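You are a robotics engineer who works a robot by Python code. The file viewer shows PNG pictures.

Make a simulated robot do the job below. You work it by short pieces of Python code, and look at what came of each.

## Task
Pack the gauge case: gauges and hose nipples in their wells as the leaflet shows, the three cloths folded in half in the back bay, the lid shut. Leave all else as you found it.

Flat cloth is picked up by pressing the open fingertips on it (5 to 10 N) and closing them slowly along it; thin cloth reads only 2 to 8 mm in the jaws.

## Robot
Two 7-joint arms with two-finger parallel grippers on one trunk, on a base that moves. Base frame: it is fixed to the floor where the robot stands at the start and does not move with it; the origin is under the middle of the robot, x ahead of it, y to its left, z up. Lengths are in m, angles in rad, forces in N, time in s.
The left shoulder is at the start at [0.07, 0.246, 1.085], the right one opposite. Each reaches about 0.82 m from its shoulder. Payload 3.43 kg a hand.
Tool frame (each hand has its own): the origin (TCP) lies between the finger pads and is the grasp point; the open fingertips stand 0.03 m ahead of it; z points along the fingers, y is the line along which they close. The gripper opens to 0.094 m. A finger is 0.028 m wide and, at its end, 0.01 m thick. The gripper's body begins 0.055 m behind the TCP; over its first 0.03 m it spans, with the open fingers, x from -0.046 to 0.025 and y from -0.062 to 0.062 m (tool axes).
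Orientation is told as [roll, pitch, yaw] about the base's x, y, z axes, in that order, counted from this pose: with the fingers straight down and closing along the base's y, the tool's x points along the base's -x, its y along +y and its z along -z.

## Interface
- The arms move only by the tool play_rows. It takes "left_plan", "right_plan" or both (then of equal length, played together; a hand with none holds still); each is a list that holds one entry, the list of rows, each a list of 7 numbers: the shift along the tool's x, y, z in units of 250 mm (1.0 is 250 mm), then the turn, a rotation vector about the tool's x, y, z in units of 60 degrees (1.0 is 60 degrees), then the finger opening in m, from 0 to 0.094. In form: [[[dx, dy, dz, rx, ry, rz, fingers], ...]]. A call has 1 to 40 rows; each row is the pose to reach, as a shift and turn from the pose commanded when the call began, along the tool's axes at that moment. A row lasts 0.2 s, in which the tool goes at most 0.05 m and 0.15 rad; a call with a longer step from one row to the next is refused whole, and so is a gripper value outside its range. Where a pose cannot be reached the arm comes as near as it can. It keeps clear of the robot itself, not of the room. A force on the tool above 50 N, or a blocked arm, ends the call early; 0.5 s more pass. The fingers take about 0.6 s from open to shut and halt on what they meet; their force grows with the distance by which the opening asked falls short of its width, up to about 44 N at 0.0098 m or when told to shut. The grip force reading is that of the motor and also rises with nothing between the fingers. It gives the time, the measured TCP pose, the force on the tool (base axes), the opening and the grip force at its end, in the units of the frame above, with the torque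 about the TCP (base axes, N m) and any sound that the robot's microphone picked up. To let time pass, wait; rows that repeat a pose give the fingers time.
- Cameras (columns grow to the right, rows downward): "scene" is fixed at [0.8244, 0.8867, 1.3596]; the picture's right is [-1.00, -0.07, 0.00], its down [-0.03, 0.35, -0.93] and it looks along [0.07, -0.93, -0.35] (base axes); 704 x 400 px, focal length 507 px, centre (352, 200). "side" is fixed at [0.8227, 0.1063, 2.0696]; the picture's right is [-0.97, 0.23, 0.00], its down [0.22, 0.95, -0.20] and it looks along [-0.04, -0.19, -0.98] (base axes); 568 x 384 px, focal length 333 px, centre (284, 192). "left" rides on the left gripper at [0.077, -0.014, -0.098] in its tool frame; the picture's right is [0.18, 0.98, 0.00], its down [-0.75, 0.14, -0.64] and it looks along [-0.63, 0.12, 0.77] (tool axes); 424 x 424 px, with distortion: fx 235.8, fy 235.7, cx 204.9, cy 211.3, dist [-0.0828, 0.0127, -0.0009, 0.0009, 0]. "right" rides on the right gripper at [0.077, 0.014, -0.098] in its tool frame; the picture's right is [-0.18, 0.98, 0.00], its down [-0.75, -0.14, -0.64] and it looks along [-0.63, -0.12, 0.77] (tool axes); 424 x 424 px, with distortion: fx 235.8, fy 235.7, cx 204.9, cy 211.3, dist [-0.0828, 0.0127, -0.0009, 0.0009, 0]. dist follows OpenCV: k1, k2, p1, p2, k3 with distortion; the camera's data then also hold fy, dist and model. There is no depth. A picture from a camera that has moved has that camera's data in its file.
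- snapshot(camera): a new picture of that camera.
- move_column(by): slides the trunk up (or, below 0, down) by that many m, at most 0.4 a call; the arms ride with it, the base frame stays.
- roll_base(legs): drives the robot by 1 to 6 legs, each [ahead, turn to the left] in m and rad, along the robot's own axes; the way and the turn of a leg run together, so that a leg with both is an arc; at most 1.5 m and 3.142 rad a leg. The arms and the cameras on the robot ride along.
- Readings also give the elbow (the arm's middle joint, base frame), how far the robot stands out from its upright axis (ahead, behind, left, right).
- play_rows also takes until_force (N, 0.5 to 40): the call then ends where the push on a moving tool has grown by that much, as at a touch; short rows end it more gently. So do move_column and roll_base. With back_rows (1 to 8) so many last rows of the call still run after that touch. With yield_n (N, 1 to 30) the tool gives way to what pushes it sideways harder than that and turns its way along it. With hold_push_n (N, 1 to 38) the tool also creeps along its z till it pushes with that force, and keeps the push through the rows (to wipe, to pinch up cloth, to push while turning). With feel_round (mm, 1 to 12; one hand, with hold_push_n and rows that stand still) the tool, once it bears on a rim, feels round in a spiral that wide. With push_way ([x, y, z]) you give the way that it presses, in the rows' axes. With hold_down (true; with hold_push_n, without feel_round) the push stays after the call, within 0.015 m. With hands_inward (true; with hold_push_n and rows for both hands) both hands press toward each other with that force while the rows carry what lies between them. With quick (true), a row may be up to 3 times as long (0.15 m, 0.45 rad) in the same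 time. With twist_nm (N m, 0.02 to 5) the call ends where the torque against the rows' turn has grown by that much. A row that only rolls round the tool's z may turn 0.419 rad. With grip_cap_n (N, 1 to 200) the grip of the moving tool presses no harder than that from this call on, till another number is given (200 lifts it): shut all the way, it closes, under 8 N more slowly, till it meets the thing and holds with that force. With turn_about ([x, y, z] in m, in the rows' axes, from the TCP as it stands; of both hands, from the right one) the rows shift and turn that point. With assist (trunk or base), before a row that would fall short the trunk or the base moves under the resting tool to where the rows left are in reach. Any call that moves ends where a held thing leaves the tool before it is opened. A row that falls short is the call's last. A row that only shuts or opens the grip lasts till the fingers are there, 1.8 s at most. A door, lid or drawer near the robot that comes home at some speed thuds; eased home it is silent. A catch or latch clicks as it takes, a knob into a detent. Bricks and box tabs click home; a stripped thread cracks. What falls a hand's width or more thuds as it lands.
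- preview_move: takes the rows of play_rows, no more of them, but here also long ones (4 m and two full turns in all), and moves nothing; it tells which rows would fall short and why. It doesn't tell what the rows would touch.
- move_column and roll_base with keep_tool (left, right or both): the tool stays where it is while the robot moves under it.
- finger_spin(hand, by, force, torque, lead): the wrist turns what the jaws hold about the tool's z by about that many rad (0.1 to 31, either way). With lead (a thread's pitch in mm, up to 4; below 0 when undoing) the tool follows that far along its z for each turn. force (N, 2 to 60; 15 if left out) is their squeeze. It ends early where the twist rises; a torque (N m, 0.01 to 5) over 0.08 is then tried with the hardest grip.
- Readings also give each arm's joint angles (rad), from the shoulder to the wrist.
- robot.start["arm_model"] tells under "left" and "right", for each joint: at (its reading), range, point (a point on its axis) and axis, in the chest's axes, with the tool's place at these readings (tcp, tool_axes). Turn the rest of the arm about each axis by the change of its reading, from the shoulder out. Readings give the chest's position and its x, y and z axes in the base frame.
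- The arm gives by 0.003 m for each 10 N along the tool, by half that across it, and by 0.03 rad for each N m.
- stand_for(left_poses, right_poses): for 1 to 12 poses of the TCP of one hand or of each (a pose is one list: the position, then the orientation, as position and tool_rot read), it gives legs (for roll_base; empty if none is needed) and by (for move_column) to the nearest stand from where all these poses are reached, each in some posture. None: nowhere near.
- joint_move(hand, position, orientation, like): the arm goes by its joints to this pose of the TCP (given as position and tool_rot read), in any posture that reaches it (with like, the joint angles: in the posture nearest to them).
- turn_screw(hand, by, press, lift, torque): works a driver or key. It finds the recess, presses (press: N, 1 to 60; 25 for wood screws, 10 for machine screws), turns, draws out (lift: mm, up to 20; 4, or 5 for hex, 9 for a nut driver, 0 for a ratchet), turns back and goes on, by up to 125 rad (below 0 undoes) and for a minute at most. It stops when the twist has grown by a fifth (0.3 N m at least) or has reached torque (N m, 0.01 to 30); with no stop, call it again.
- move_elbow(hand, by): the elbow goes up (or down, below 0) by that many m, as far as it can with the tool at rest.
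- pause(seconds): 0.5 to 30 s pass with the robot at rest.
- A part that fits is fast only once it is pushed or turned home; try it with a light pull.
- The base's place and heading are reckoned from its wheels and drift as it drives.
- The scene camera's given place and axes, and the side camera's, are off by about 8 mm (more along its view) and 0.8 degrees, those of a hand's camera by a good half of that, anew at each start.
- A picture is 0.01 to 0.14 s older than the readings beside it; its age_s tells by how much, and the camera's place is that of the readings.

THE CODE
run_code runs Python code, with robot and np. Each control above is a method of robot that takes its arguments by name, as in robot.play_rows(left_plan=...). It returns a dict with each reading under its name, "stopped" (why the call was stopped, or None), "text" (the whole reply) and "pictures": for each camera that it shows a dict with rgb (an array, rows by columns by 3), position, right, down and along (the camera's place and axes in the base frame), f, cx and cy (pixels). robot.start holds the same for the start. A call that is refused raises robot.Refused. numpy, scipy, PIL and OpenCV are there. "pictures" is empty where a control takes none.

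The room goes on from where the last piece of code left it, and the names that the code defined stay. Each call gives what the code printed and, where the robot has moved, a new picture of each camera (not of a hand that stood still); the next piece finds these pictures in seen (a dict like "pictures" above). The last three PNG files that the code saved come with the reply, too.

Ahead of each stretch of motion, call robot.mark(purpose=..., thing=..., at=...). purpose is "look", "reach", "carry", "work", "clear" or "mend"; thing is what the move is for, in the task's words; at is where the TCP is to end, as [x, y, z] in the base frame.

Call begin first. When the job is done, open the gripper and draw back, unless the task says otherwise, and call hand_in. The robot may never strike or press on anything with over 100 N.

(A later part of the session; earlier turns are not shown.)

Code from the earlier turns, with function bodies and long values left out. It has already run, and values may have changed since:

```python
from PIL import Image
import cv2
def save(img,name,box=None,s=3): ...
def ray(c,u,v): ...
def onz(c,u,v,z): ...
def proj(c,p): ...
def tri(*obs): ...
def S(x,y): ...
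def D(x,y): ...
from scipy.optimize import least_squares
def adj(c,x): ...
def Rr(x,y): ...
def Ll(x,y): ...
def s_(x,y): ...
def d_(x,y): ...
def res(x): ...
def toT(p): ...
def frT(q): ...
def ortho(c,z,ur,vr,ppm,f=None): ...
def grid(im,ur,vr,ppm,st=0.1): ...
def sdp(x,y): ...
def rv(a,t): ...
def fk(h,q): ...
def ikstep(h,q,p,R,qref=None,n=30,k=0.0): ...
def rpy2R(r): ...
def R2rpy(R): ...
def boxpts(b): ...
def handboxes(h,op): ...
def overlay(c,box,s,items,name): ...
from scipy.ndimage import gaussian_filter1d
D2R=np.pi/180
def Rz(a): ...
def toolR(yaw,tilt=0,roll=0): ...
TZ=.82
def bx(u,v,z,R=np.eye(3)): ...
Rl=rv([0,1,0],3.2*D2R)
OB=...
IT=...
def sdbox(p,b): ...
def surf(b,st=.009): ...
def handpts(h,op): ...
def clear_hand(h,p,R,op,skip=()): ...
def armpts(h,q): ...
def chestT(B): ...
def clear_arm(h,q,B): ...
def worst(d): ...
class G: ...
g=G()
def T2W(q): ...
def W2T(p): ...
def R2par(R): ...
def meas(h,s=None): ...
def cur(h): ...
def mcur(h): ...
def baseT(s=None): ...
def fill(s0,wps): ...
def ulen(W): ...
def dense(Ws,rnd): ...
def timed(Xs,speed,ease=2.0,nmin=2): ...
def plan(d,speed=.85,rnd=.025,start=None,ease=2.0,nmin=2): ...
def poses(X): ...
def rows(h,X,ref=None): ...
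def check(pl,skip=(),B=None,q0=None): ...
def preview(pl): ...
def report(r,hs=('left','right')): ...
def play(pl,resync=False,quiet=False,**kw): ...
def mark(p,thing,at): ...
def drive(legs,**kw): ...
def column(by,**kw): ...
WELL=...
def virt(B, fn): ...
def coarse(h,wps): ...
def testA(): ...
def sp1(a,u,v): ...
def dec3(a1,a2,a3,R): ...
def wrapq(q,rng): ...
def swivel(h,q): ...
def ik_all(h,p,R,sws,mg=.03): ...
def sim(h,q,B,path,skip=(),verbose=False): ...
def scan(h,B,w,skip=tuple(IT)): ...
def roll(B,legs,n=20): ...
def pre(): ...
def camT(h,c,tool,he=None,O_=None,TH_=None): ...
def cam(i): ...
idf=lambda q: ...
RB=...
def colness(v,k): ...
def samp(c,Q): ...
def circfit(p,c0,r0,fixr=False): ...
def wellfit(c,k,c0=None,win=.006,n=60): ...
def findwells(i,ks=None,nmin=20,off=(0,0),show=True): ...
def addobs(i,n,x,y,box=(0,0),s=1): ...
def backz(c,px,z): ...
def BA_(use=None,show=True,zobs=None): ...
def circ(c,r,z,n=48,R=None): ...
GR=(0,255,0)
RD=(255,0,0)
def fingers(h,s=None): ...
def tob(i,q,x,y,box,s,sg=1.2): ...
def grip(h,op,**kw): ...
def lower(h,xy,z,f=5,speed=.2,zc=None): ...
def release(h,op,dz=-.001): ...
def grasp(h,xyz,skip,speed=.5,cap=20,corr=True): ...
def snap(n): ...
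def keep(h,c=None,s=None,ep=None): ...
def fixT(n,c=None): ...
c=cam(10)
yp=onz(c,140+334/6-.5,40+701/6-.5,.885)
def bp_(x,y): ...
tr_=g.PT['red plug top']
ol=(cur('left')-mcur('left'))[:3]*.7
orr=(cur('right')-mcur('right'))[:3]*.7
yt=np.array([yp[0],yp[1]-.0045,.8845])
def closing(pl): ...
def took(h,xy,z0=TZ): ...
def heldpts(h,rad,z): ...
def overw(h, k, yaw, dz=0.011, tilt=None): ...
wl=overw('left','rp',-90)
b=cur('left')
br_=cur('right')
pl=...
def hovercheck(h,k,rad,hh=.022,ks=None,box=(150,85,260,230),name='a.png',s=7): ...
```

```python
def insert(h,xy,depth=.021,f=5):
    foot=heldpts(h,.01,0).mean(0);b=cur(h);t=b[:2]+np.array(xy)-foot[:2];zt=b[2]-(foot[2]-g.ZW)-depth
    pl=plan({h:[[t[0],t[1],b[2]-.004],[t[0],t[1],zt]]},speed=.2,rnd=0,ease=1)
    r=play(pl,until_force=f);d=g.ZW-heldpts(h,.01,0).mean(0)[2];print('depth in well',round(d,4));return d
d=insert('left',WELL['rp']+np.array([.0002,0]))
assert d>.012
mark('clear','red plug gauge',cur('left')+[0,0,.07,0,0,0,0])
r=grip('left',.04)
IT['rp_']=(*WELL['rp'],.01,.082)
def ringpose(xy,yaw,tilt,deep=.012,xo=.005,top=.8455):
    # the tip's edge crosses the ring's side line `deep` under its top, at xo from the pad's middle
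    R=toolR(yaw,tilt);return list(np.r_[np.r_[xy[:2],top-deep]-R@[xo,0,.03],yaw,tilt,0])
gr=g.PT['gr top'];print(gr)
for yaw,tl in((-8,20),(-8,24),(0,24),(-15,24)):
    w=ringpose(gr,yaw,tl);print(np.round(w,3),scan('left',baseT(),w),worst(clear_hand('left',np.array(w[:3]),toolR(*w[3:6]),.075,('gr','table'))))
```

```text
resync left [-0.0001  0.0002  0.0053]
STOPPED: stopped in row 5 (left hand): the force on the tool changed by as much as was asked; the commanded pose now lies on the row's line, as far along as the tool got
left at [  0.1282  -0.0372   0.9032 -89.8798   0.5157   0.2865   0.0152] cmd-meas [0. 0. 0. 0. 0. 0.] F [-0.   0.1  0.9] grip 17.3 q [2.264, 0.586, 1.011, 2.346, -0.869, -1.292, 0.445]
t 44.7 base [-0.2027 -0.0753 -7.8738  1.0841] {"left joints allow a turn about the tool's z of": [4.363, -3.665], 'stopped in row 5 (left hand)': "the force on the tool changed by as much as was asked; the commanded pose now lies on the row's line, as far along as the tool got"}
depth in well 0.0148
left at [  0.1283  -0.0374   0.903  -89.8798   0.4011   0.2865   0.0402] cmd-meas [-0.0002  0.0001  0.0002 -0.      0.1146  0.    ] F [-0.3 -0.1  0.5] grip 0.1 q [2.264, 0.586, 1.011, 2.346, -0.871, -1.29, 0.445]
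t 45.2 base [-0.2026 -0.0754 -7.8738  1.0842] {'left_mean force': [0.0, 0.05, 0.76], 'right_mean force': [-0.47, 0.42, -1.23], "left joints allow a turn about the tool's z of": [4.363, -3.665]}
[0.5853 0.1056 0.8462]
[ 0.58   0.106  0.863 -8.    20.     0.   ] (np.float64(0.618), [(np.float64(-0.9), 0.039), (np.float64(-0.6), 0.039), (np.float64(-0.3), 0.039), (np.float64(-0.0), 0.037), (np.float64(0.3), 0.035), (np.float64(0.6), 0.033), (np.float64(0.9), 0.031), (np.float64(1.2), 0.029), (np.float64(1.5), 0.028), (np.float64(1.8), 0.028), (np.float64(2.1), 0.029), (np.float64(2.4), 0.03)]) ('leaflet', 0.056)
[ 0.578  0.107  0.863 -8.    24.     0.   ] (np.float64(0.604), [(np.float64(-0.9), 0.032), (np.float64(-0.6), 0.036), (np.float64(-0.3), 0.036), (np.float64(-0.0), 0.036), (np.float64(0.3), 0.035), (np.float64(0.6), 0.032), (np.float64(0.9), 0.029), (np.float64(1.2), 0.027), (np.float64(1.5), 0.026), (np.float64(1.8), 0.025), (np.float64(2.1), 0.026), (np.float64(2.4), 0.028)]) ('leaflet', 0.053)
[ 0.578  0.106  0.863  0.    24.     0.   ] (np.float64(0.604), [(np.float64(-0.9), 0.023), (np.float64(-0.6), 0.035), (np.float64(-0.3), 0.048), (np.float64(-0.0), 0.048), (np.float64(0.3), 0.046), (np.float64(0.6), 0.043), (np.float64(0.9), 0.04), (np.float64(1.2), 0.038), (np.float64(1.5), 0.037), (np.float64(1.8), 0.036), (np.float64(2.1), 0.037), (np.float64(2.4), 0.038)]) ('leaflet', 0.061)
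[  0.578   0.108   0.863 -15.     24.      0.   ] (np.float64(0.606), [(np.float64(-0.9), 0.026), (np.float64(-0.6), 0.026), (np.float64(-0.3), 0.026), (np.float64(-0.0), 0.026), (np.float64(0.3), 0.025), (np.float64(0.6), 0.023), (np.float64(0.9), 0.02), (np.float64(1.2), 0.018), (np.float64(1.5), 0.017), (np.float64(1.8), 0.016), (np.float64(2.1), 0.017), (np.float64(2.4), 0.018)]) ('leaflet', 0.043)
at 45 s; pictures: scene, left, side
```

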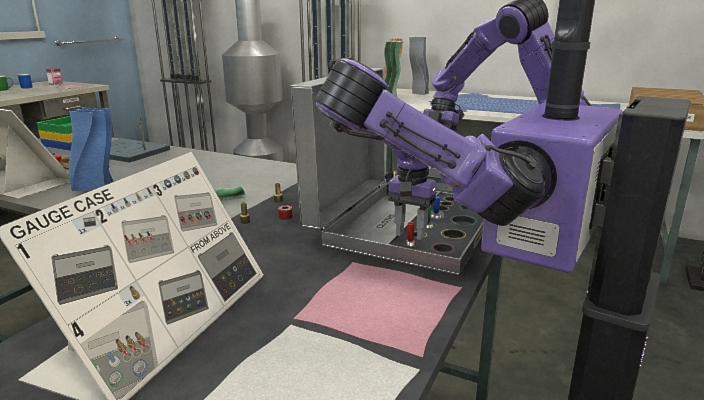

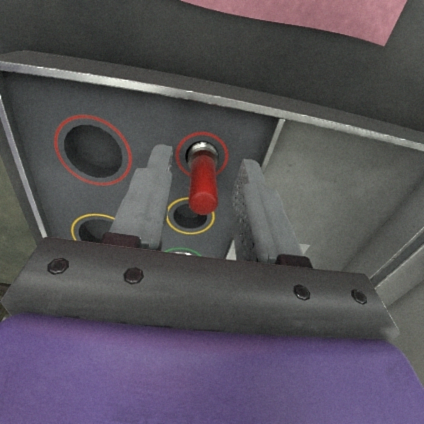

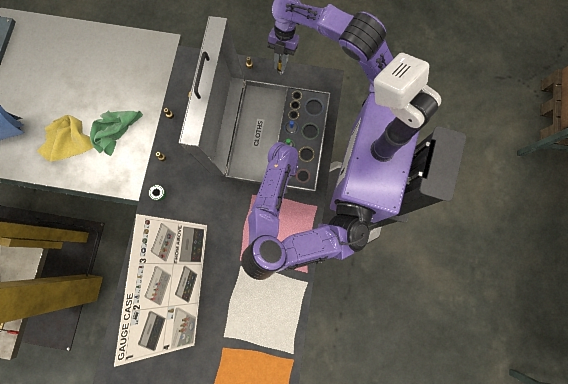

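```python
i=keep('right');findwells(i,['n_a','n_b','n_c','br','gr','yr']);BA_()
wg=ringpose(gr,0,24);wr=overw('right','yp',75);b=cur('left')
pl=plan({'left':[[b[0],b[1],.975,-88,0,0],[.26,.10,.975,-35,12,0,.06],[.42,.102,.96,0,24,0,.078],[wg[0]-.025,wg[1],.93],[wg[0]-.012,wg[1],.902]],
 'right':[[.195,-.41,.985],[.17,-.33,.995],[.135,-.17,.995,75],[wr[0],wr[1]-.003,.97,*wr[3:]],wr]},rnd=.018)
check(pl,skip=('rp_',));print(preview(pl))
print(np.linalg.norm(pl['left'][:,:3]-pl['right'][:,:3],axis=1).round(2))
def footclear(h,X,rad):
    q,a=g.held[h];F=np.array([p+R@q for p,R,op in poses(X)]);out={}
    for k,(u,v,r_,hh) in IT.items():
        out[k]=np.hypot(np.maximum(np.hypot(F[:,0]-u,F[:,1]-v)-r_-rad,0),np.maximum(F[:,2]-TZ-hh,0)).min()
    return worst(out)
print(footclear('right',pl['right'],.013))
```

```text
14 n_a d(mm) [-0.3  0.1] r 19.2 31 0.07
14 n_b d(mm) [-0.3  0.2] r 19.2 35 0.08
14 n_c d(mm) [-0.3  0.1] r 19.3 38 0.05
14 br d(mm) [-0.4  0. ] r 36.3 40 0.08
14 gr d(mm) [-0.4 -0. ] r 32.7 28 0.16
14 yr d(mm) [-0.4  0.8] r 28.7 22 0.27
rms 0.28 ZW 0.8529 +- 0.0007
left [-2.4  0.4  0.4 -5.8 -1.  -0.1] +- [0.5 0.5 0.7 1.5 1.5 1.4]
right [-2.3  3.3  1.   3.8 -3.9 -4.2] +- [0.8 0.8 1.2 2.2 1.8 1.7]
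{1: (array([0.0014, 0.    ]), np.float64(-0.0118))}
max pic slack [0.0002 0.0002 0.0003 0.0002 0.0003 0.0002]
  left 20 rows; ik err (0, np.float64(0.3), np.float64(0.591)) arm ('lid', 0.047) hand ('gr', 0.028) q [ 1.81  0.45  0.98  0.88 -0.98 -1.16  0.85]
  right 20 rows; ik err (11, np.float64(0.313), np.float64(0.395)) arm ('lid', 0.136) hand ('gp_', 0.038) q [ 2.89 -0.1   0.69  2.25  0.52 -0.48 -0.99]
right hand would fall short: row 10, 11, 12, 13, 14, 15, 16, 17, 18, 19, 20 (row 10: the arm would meet the robot's body; short by 0.016 m and 0.0 rad; another posture of the arm reaches the last pose; with assist the robot looks for a place from which the rows are in reach)
[0.39 0.39 0.38 0.39 0.39 0.4  0.41 0.42 0.43 0.43 0.42 0.4  0.4  0.39 0.4  0.42 0.44 0.47 0.48 0.48]
('gp_', 0.018)
at 45 s; pictures: scene, side
```

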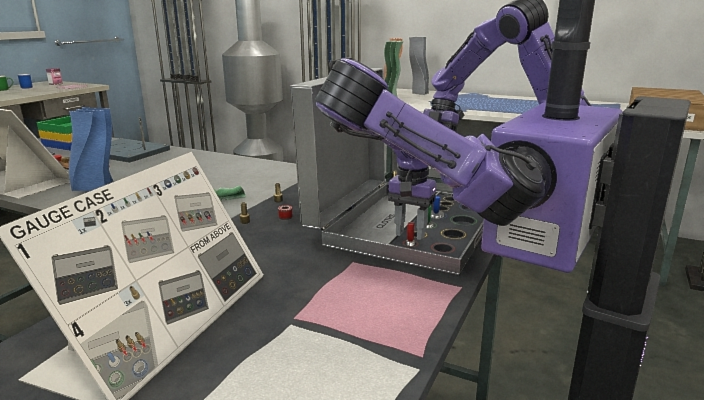

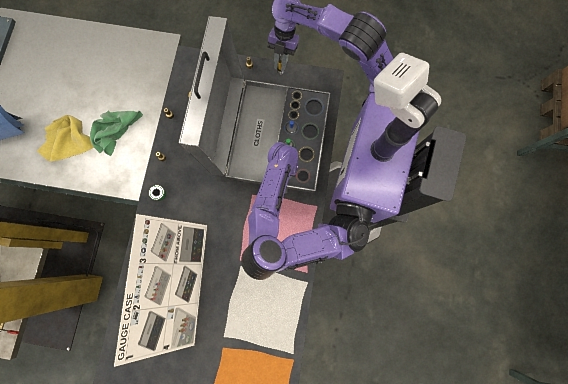

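```python
for yaw in (75,95,110,55):
    wr=overw('right','yp',yaw)
    pl=plan({'left':[[b[0],b[1],.975,-88,0,0],[.26,.10,.975,-35,12,0,.06],[.42,.102,.96,0,24,0,.078],[wg[0]-.025,wg[1],.93],[wg[0]-.012,wg[1],.902]],
     'right':[[.21,-.40,.965],[.235,-.30,.948],[.225,-.12,.945,yaw],[wr[0]+.005,wr[1],.942,*wr[3:]],wr]},rnd=.018)
    print(yaw);check({'right':pl['right']});print(preview(pl));print(footclear('right',pl['right'],.013),np.linalg.norm(pl['left'][:,:3]-pl['right'][:,:3],axis=1).min())
print(g.st['right_joint angles'],swivel('right',np.array(g.st['right_joint angles'])))
```

```text
75
  right 20 rows; ik err (0, np.float64(0.325), np.float64(0.399)) arm ('lid', 0.081) hand ('rp_', 0.025) q [ 2.92 -0.13  0.68  2.25  0.63 -0.5  -1.08]
every row is in reach
('rp_', 0.033) 0.3015638416917258
95
  right 20 rows; ik err (0, np.float64(0.344), np.float64(0.419)) arm ('lid', 0.074) hand ('rp_', 0.026) q [ 2.91 -0.19  0.62  2.18  0.79 -0.7  -1.47]
every row is in reach
('rp_', 0.033) 0.30153600635713645
110
  right 20 rows; ik err (0, np.float64(0.362), np.float64(0.435)) arm ('lid', 0.06) hand ('rp_', 0.025) q [ 2.92 -0.29  0.57  2.11  0.93 -0.89 -1.73]
every row is in reach
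('rp_', 0.033) 0.301507140283533
55
  right 20 rows; ik err (0, np.float64(0.312), np.float64(0.396)) arm ('lid', 0.081) hand ('rp_', 0.025) q [ 2.92 -0.09  0.75  2.3   0.2  -0.34 -0.38]
every row is in reach
('rp_', 0.033) 0.3015765172198167
[2.749, -0.223, -0.447, 1.969, 1.15, -1.375, -1.929] -0.36489017608151997
at 45 s; pictures: scene, side
```

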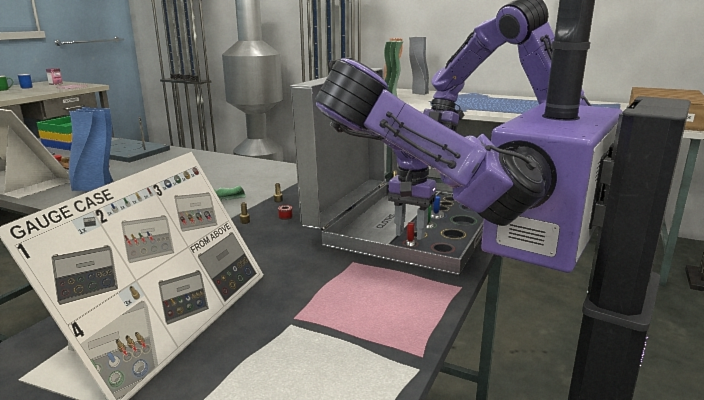

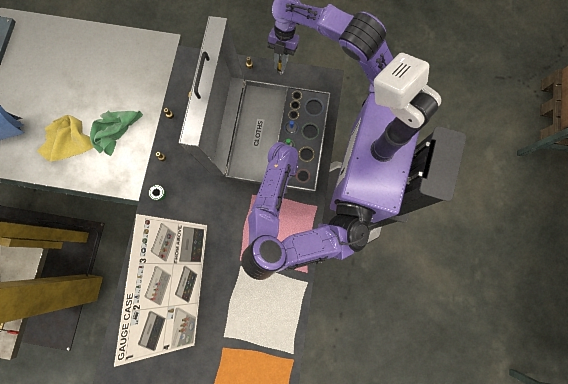

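```python
wr=overw('right','yp',90)
pl=plan({'left':[[b[0],b[1],.975,-88,0,0],[.26,.10,.975,-35,12,0,.06],[.42,.102,.96,0,24,0,.078],[wg[0]-.025,wg[1],.93],[wg[0]-.012,wg[1],.902]],
     'right':[[.21,-.40,.965],[.235,-.30,.948],[.225,-.11,.945,90],[wr[0]+.005,wr[1],.942,*wr[3:]],wr]},rnd=.018,speed=.8)
pv=preview(pl);print(pv);assert 'every' in pv
mark('carry','yellow plug gauge',[wr[0],wr[1],.902])
r=play(pl)
hovercheck('right','yp',.013)
i=keep('left');c=cam(i)
overlay(c,(120,60,290,220),6,[(circ(gr,.0265,TZ),RD,True),(circ(gr,.0265,gr[2]),RD,True),(circ(gr,.016,gr[2]),RD,True)]+fingers('left'),'b.png')
```

```text
every row is in reach
left at [ 0.5651  0.1062  0.9024  0.1437 24.1788 -0.2292  0.078 ] cmd-meas [ 0.0006 -0.0005 -0.0004 -0.1437 -0.1788  0.2292] F [-1.4  0.6  0.5] grip 0.1 q [1.866, 0.421, 0.848, 0.888, -0.881, -1.094, 0.817]
right at [ 0.1264 -0.0982  0.9276 90.1554 19.9962  0.      0.0154] cmd-meas [ 0.0011  0.0009  0.0002 -0.1554 -0.      0.    ] F [-0.5 -0.1 -0.7] grip 17.0 q [2.852, -0.091, 0.66, 2.203, 0.56, -0.6, -1.25]
t 50.1 base [-0.2025 -0.0753 -7.8619  1.0838] {"left joints allow a turn about the tool's z of": [3.84, -2.618], "right joints allow a turn about the tool's z of": [4.363, -3.316]}
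15 yp d(mm) [-0.2 -0.6] r 19.4 42 0.04
15 gp d(mm) [-0.2 -0.5] r 22.9 23 0.03
15 rr d(mm) [-0.2 -0.5] r 25.3 53 0.05
15 yr d(mm) [-0.3 -0.6] r 28.8 40 0.03
pic 15 foot-well mm [-1.1 -0.9 10.8]
at 50 s; pictures: scene, right, left, side, a.png, b.png
```

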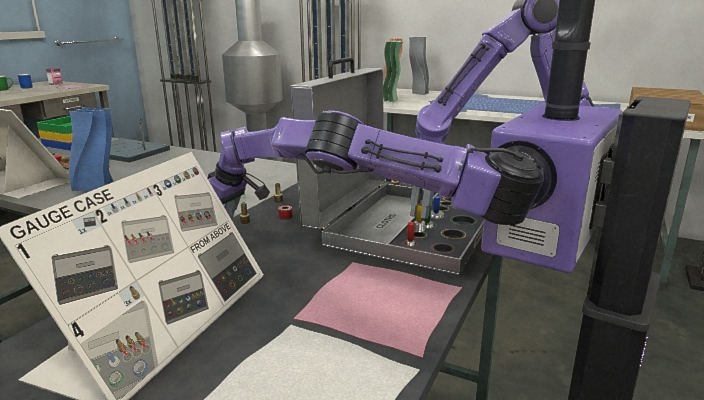

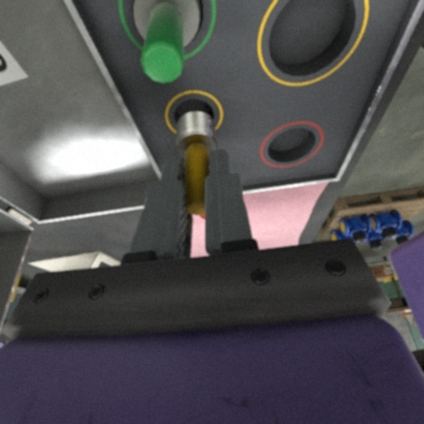

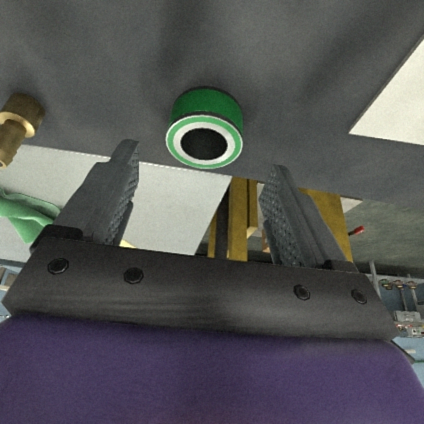

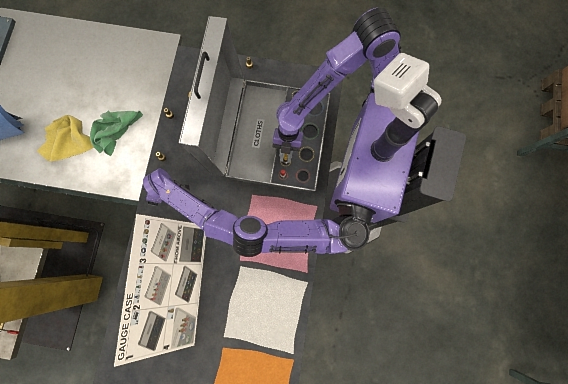

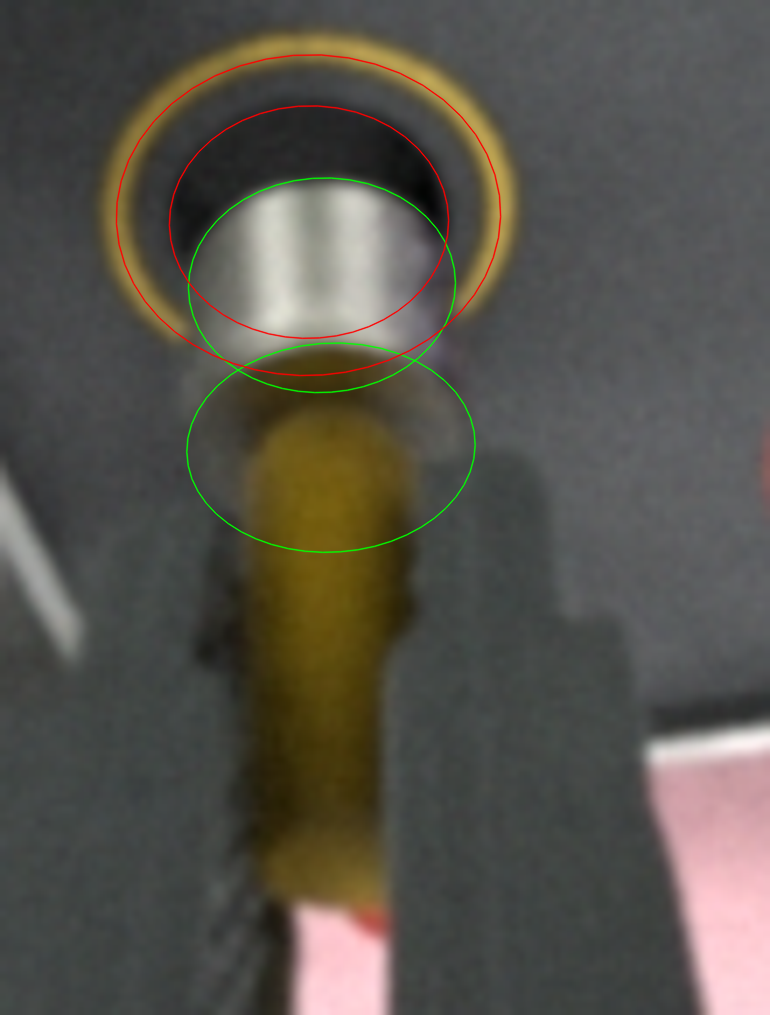

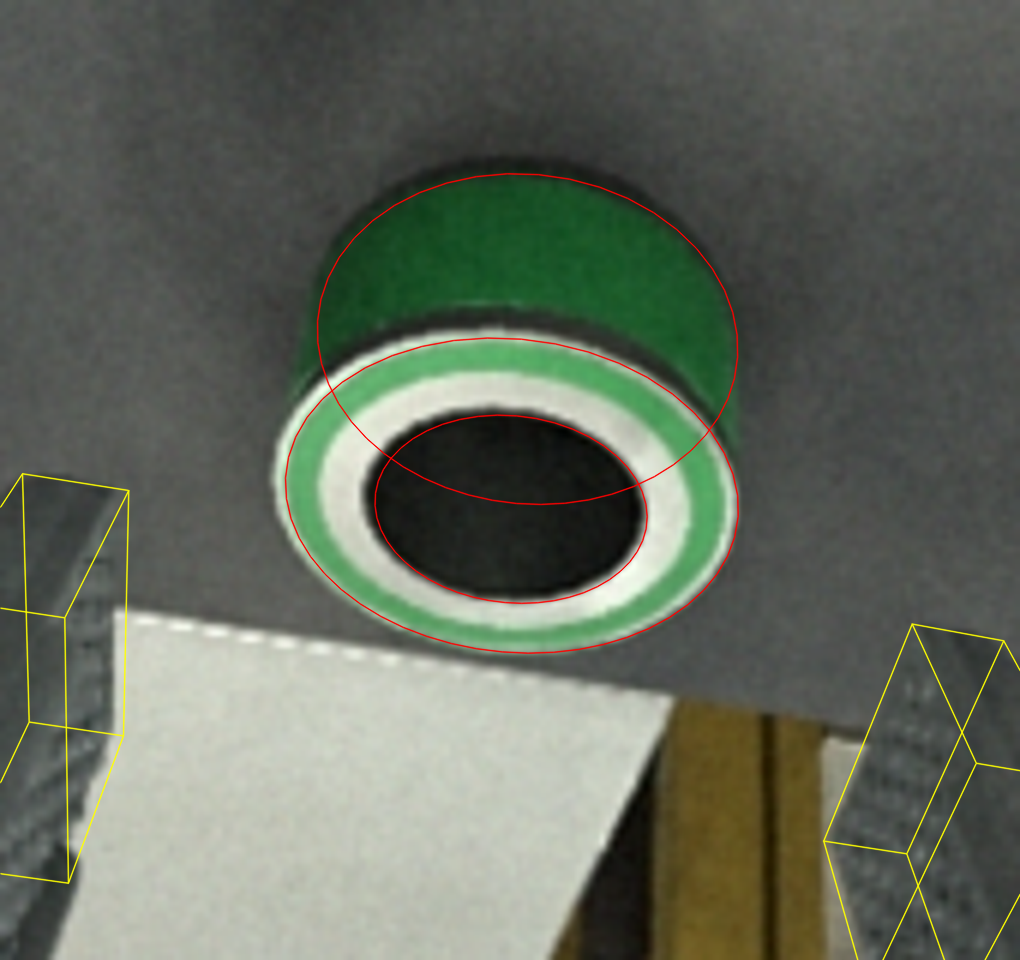

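```python
d=insert('right',WELL['yp']+np.array([-.0004,-.0008]))
assert d>.012
mark('clear','yellow plug gauge',cur('right')+[0,0,.07,0,0,0,0])
r=grip('right',.036)
IT['yp_']=(*WELL['yp'],.01,.082)
def edgefit(c,cen,z,r0,sign,win=.003,n=72,fn=None,amin=0):
    cen=np.array(cen[:2],float);r=r0
    for it in range(3):
        a=np.linspace(0,2*np.pi,n,endpoint=False);rs=r+np.linspace(-win,win,61)
        Q=np.stack([cen[0]+np.cos(a)[:,None]*rs,cen[1]+np.sin(a)[:,None]*rs,np.full((n,61),z)],-1)
        v=samp(c,Q);v=v.mean(-1) if fn is None else fn(v);ok=np.isfinite(v).all(1);v=np.nan_to_num(v)
        gr_=sign*gaussian_filter1d(v,3,axis=1,order=1);amp=gr_.max(1);ok&=amp>max(amin,.35*np.percentile(amp,80))
        w=np.maximum(gr_-.6*amp[:,None],0);rr=(w*rs).sum(1)/(w.sum(1)+1e-9)
        p=np.c_[cen[0]+np.cos(a)*rr,cen[1]+np.sin(a)*rr][ok];x_,e=circfit(p,cen,r);cen=x_[:2];r=x_[2]
    good=np.abs(e)<.0006;return cen,r,int(good.sum()),float(np.sqrt(np.mean(e[good]**2)))
for z in(.844,.846,.848):
    for j in(4,7,16):
        a_=edgefit(cam(j),gr,z,.016,1);b_=edgefit(cam(j),gr,z,.027,-1,win=.002);print(z,j,a_[0],round(a_[1],4),a_[2],b_[0],round(b_[1],4),b_[2])
```

```text
resync right [-0.0009  0.0003  0.0056]
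STOPPED: stopped in row 5 (right hand): the force on the tool changed by as much as was asked; the commanded pose now lies on the row's line, as far along as the tool got
right at [ 0.1272 -0.0973  0.9016 90.27   20.1108 -0.      0.0154] cmd-meas [0. 0. 0. 0. 0. 0.] F [-0.6  0.4  0.1] grip 17.4 q [2.77, -0.113, 0.654, 2.201, 0.534, -0.508, -1.3]
t 52.1 base [-0.2028 -0.0753 -7.8619  1.0838] {"right joints allow a turn about the tool's z of": [1.396, -3.316], 'stopped in row 5 (right hand)': "the force on the tool changed by as much as was asked; the commanded pose now lies on the row's line, as far along as the tool got"}
depth in well 0.0152
right at [ 0.1273 -0.0973  0.9014 90.27   19.9962  0.      0.0364] cmd-meas [-0.0001 -0.      0.0002  0.      0.1146 -0.    ] F [-1.1  0.4  0. ] grip 0.1 q [2.77, -0.113, 0.654, 2.201, 0.534, -0.508, -1.3]
t 52.6 base [-0.2025 -0.0753 -7.8619  1.0838] {'left_mean force': [-0.79, 1.0, 0.2], 'right_mean force': [-0.79, 0.57, 0.25], "right joints allow a turn about the tool's z of": [1.396, -3.316]}
0.844 4 [0.5877 0.1032] 0.0165 72 [0.5876 0.1032] 0.0275 55
0.844 7 [0.5865 0.105 ] 0.0165 72 [0.5866 0.1049] 0.0274 72
0.844 16 [0.5873 0.105 ] 0.0167 72 [0.5876 0.1051] 0.0276 64
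0.846 4 [0.5858 0.1045] 0.0163 72 [0.5857 0.1045] 0.0272 56
0.846 7 [0.5852 0.1054] 0.0163 72 [0.5853 0.1052] 0.0271 72
0.846 16 [0.5851 0.1048] 0.0165 72 [0.5853 0.1049] 0.0271 64
0.848 4 [0.584  0.1057] 0.0161 72 [0.5839 0.1057] 0.0269 56
0.848 7 [0.5839 0.1057] 0.0161 72 [0.584  0.1055] 0.0268 72
0.848 16 [0.5829 0.1046] 0.0162 72 [0.5831 0.1046] 0.0266 64
at 53 s; pictures: scene, right, side
```

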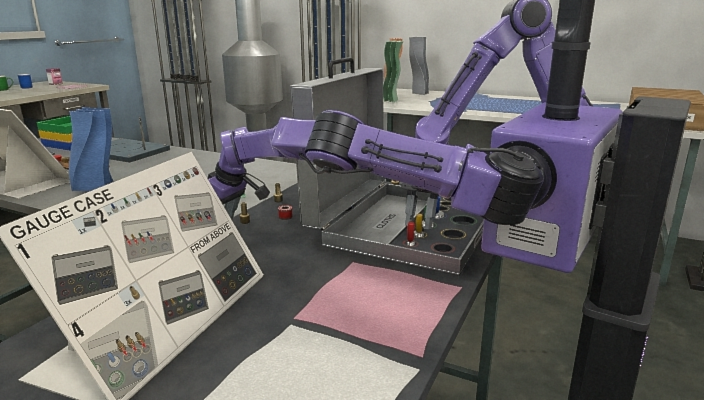

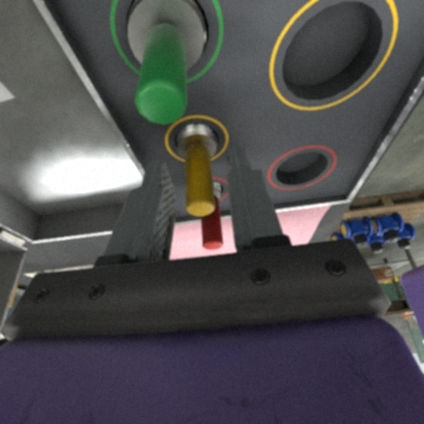

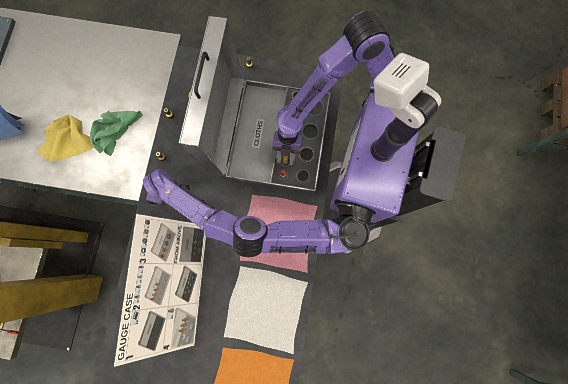

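```python
gr=np.array([.5852,.1050,.846]);IT['gr']=(*gr[:2],.027,.026)
wg=ringpose(gr,0,24,deep=.0125,top=.846);off=(cur('left')-mcur('left'))[:3]*.7;wg[:3]=list(np.array(wg[:3])+off)
b=cur('right');bl=cur('left')
pl=plan({'right':[[b[0]+.003,b[1]-.012,.962],[.22,-.17,.97],[.23,-.36,.985],[.2,-.50,1.02,80,20,0,.075]],
         'left':[[*(bl[:3]+(np.array(wg[:3])-bl[:3])*f),0,24,0] for f in(.2,.45,.75,1)]},rnd=.02)
check(pl,skip=('gr','yp_'));pv=preview(pl);print(pv);assert 'every' in pv
X=pl['left'];L=X[-1].copy();L[6]=0;pl['left']=np.vstack([X,X[-1],L]);pl['right']=np.vstack([pl['right']]+[pl['right'][-1]]*2)
mark('reach','green ring gauge',wg)
r=play(pl,grip_cap_n=30)
took('left',gr)
i=keep('left');overlay(cam(i),(130,70,280,220),6,[(heldpts('left',.0265,0),RD,True),(heldpts('left',.0265,.026),RD,True),(heldpts('left',.016,.026),RD,True)],'a.png')
```

```text
right 14 rows; ik err (0, np.float64(0.338), np.float64(0.442)) arm ('lid', 0.077) hand ('rp_', 0.032) q [ 2.93  0.41 -0.26  1.77  0.39 -1.36 -1.49]
  left 14 rows; ik err (0, np.float64(0.591), np.float64(0.605)) arm ('leaflet', 0.041) hand ('leaflet', 0.047) q [ 1.74  0.35  0.88  0.72 -0.87 -1.06  0.74]
every row is in reach
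right at [ 0.199  -0.5005  1.02   79.6703 19.9962  0.1146  0.0754] cmd-meas [ 0.001   0.0005  0.      0.3297  0.0038 -0.1146] F [-0.8  0.5  0.1] grip 0.1 q [2.941, 0.45, -0.236, 1.777, 0.337, -1.354, -1.447]
left at [ 0.5777  0.1052  0.863   0.2583 24.1788 -0.2292  0.0526] cmd-meas [ 0.0005 -0.0007 -0.0003 -0.2583 -0.1788  0.2292] F [-0.9  1.   0.6] grip 27.0 q [1.747, 0.354, 0.857, 0.735, -0.86, -1.051, 0.74]
t 57.5 base [-0.2026 -0.0754 -7.857   1.0842] {'left_mean force': [-1.06, 0.94, 0.65], 'right_mean force': [-0.52, 0.74, 0.02], "left joints allow a turn about the tool's z of": [3.84, -2.443], "right joints allow a turn about the tool's z of": [4.887, -1.571]}
in tool [ 0.0108 -0.0001  0.0423]
at 58 s; pictures: scene, right, left, side, a.png
```

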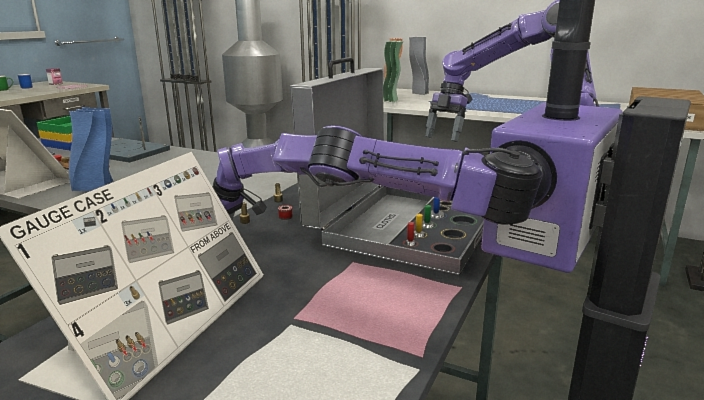

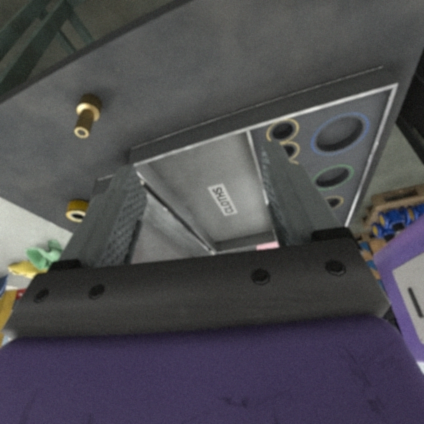

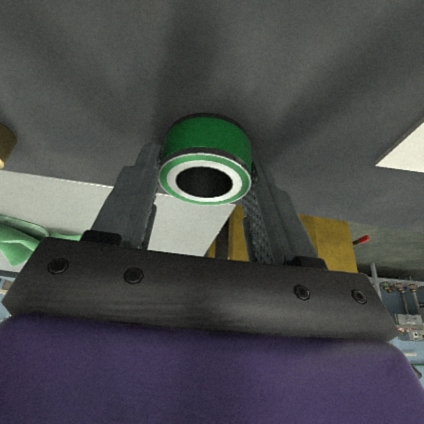

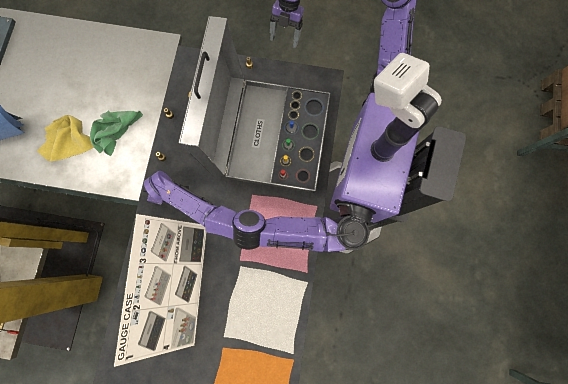

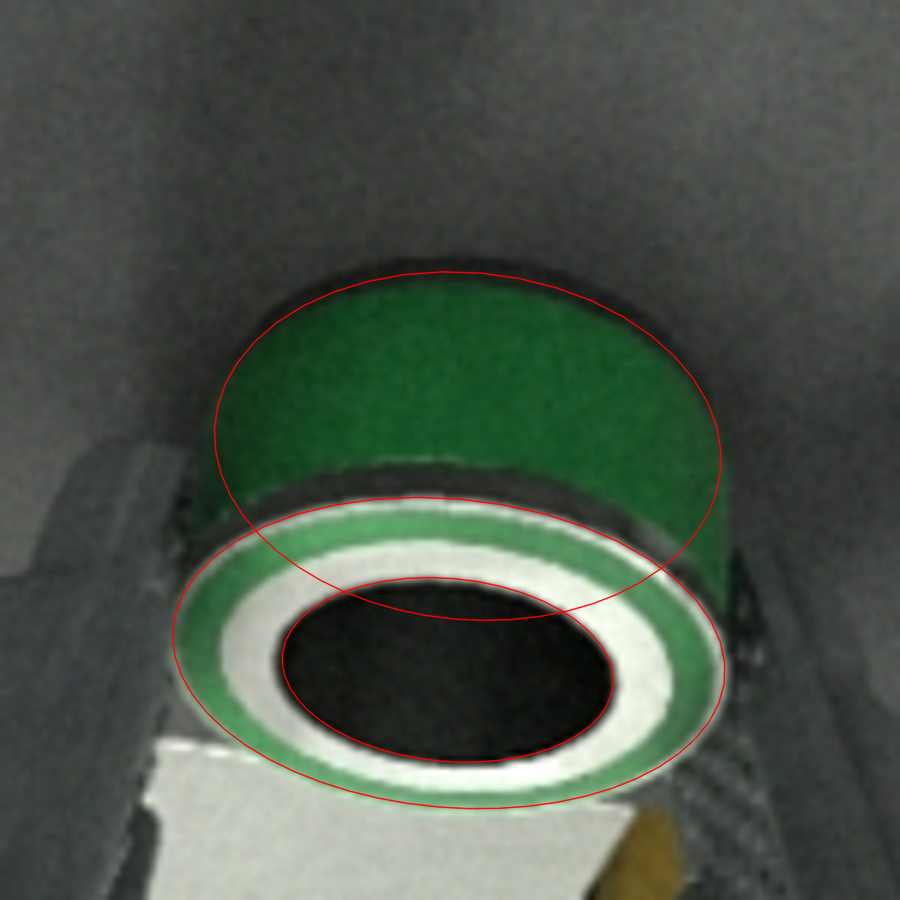

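```python
IT.pop('gr');b=cur('left')
for yaw in(-90,-105):
    wl=overw('left','gr',yaw,dz=.012)
    pl=plan({'left':[[b[0]-.02,b[1],.915],[.42,.104,.95],[.26,.10,.965,-25],[.10,-.02,.975,-80],[wl[0],wl[1]+.03,.965,yaw],[wl[0],wl[1],.94,*wl[3:]],wl]},rnd=.02,speed=.75)
    print(np.round(wl,3));check(pl);print(preview(pl),footclear('left',pl['left'],.0265))
```

```text
[  0.054  -0.22    0.908 -90.     24.179  -0.229]
  left 27 rows; ik err (7, np.float64(0.224), np.float64(0.601)) arm ('leaflet', 0.043) hand ('rp_', 0.041) q [ 2.36  0.06  1.11  2.2  -1.11 -0.56  0.65]
left hand would fall short: row 15, 16, 17, 18, 19, 20, 21, 22, 23 (row 15: joint 4 at its end (1 is at the shoulder); short by 0.013 m and 0.052 rad; another posture of the arm reaches the last pose; with assist the robot looks for a place from which the rows are in reach) ('yp_', 0.027)
[   0.056   -0.22     0.908 -105.      24.179   -0.229]
  left 27 rows; ik err (7, np.float64(0.225), np.float64(0.601)) arm ('leaflet', 0.043) hand ('rp_', 0.041) q [ 2.14  0.17  1.2   2.15 -1.04 -0.76  0.31]
left hand would fall short: row 15, 16, 17, 18, 19, 20, 21, 22 (row 15: joint 4 at its end (1 is at the shoulder); short by 0.016 m and 0.07 rad; another posture of the arm reaches the last pose; with assist the robot looks for a place from which the rows are in reach) ('yp_', 0.027)
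at 58 s; pictures: scene, side
```

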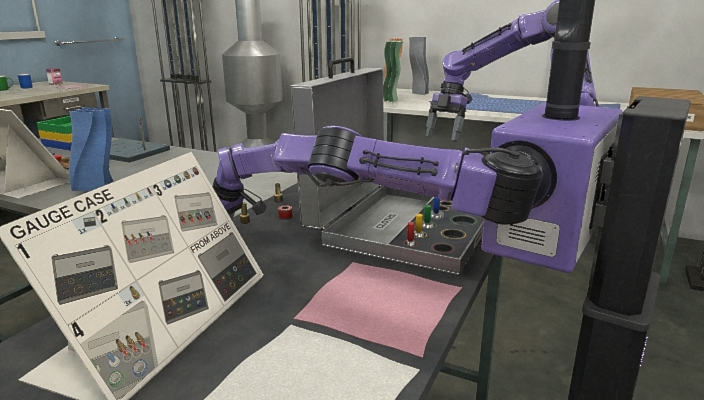

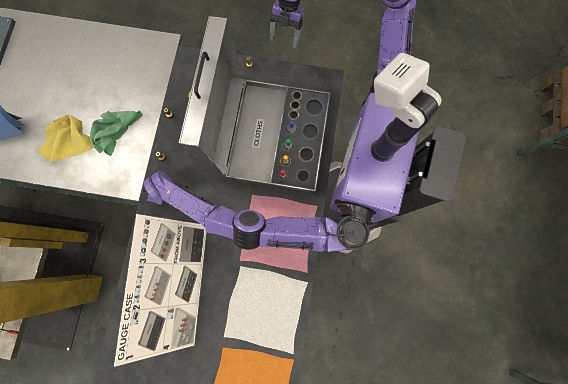

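```python
yaw=-95;wl=overw('left','gr',yaw,dz=.012)
pl=plan({'left':[[b[0]-.02,b[1],.915],[.42,.104,.95],[.28,.09,.965,-20],[.21,-.10,.975,-65],[wl[0]+.012,wl[1]+.005,.975,yaw],[wl[0],wl[1],.94,*wl[3:]],wl]},rnd=.02,speed=.75)
check(pl);pv=preview(pl);print(pv,footclear('left',pl['left'],.0265))
if 'every' in pv:
    mark('carry','green ring gauge',[wl[0],wl[1],.885])
    r=play(pl);hovercheck('left','gr',.0265,hh=.026,box=(130,50,280,220),s=6)
```

```text
left 25 rows; ik err (0, np.float64(0.311), np.float64(0.601)) arm ('leaflet', 0.043) hand ('gp_', 0.04) q [ 2.06  0.19  1.26  2.19 -1.23 -0.87  0.68]
every row is in reach ('gp_', 0.03)
left at [  0.0536  -0.2201   0.9074 -95.0818  24.2934  -0.2865   0.0526] cmd-meas [ 0.0009  0.0002  0.0005  0.0818 -0.1146  0.0573] F [ 0.8 -0.3 -2.5] grip 26.5 q [2.197, 0.14, 1.183, 2.189, -1.169, -0.717, 0.604]
t 63.0 base [-0.2024 -0.0756 -7.8619  1.0847] {"left joints allow a turn about the tool's z of": [3.84, -4.189]}
18 gp d(mm) [0.3 0.4] r 22.9 25 0.05
18 bp d(mm) [0.5 0.3] r 27.3 46 0.07
18 gr d(mm) [0.3 0.5] r 32.7 33 0.04
pic 18 foot-well mm [-1.  -0.2 11.5]
at 63 s; pictures: scene, left, side, a.png
```

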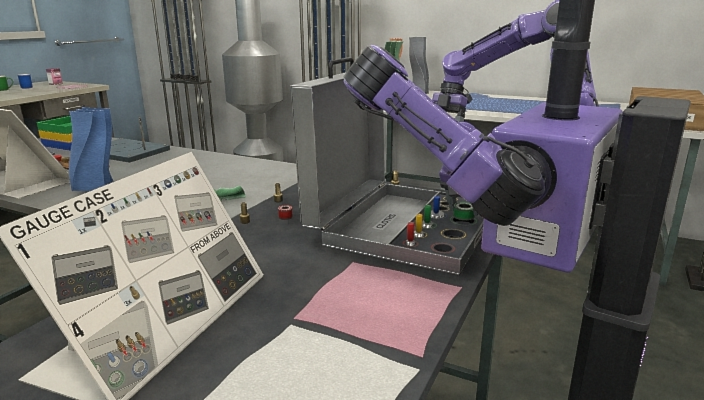

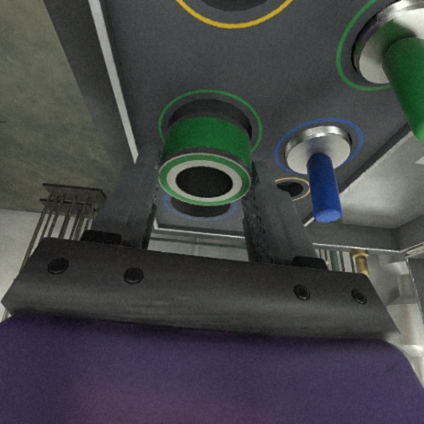

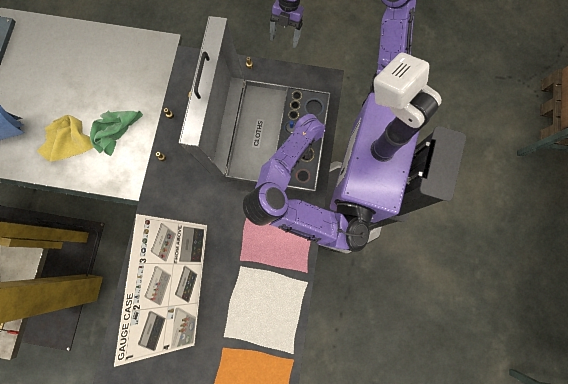

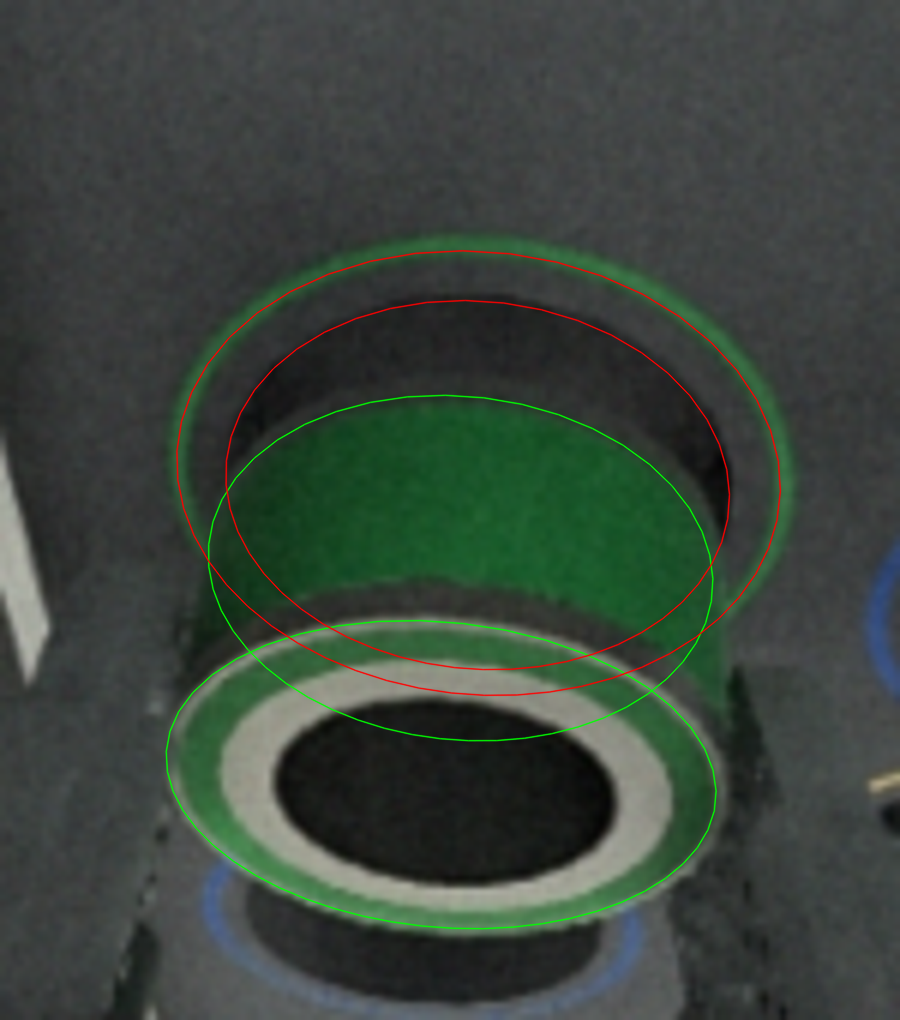

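```python
c=cam(18);foot=heldpts('left',.0265,0).mean(0);print(foot,WELL['gr'])
ur=(foot[0]-.04,foot[0]+.04);vr=(foot[1]-.04,foot[1]+.045)
def ortho_mark(c,z,ur,vr,ppm,circs,gain=2.5):
    im=np.clip(ortho(c,z,ur,vr,ppm,idf).astype(float)*gain,0,255).astype(np.uint8)
    for (u,v),r_,col in circs: cv2.circle(im,(int(round((vr[1]-v)*ppm*16)),int(round((ur[1]-u)*ppm*16))),int(r_*ppm*16),col,1,cv2.LINE_AA,4)
    return im
a_=ortho_mark(c,foot[2],ur,vr,8000,[(foot[:2],.0265,RD)])
b_=ortho_mark(c,g.ZW,ur,vr,8000,[(WELL['gr'],.0275,RD)])
Image.fromarray(np.hstack([a_,b_])).save('a.png')
ur=(gr[0]-.04,gr[0]+.04);vr=(gr[1]-.04,gr[1]+.04)
Image.fromarray(np.hstack([ortho_mark(cam(j),TZ,ur,vr,6000,[(gr[:2],.0265,RD)]) for j in(17,16,7)])).save('b.png')
```

```text
[ 0.0527 -0.2276  0.8644] [ 0.0537 -0.2273]
at 63 s; pictures: a.png, b.png
```

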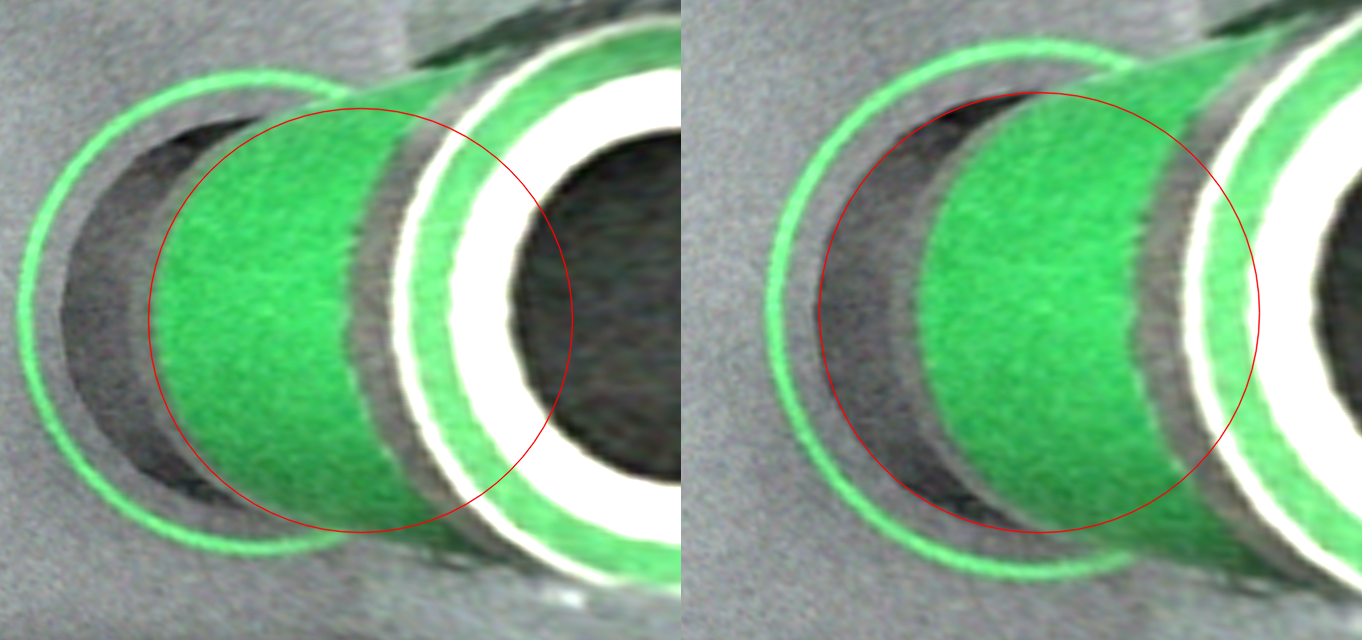

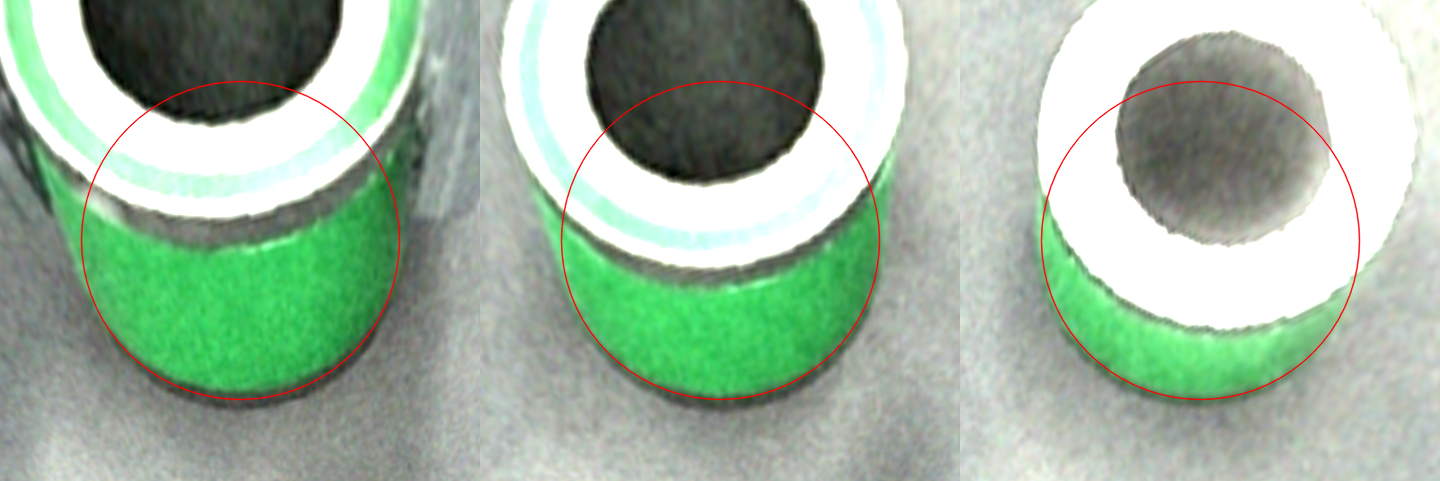

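```python
d=insert('left',(.0535,-.2286),depth=.017,f=4)
i=keep('left');save(g.pics[i]['c']['rgb'],'a.png',(130,50,280,220),6)
save(snap('scene')['rgb'],'b.png',(400,170,500,260),9)
```

```text
resync left [-0.0001 -0.0004  0.007 ]
STOPPED: stopped in row 4 (left hand): the force on the tool changed by as much as was asked; the commanded pose now lies on the row's line, as far along as the tool got
left at [  0.0554  -0.2214   0.8863 -95.0818  24.2934  -0.1719   0.0526] cmd-meas [0. 0. 0. 0. 0. 0.] F [ 0.9  0.  -2.6] grip 26.9 q [2.183, 0.098, 1.131, 2.178, -1.25, -0.658, 0.632]
t 64.8 base [-0.2024 -0.0756 -7.8619  1.0846] {"left joints allow a turn about the tool's z of": [3.84, -4.189], 'stopped in row 4 (left hand)': "the force on the tool changed by as much as was asked; the commanded pose now lies on the row's line, as far along as the tool got"}
depth in well 0.0096
at 65 s; pictures: scene, left, side, a.png, b.png
```

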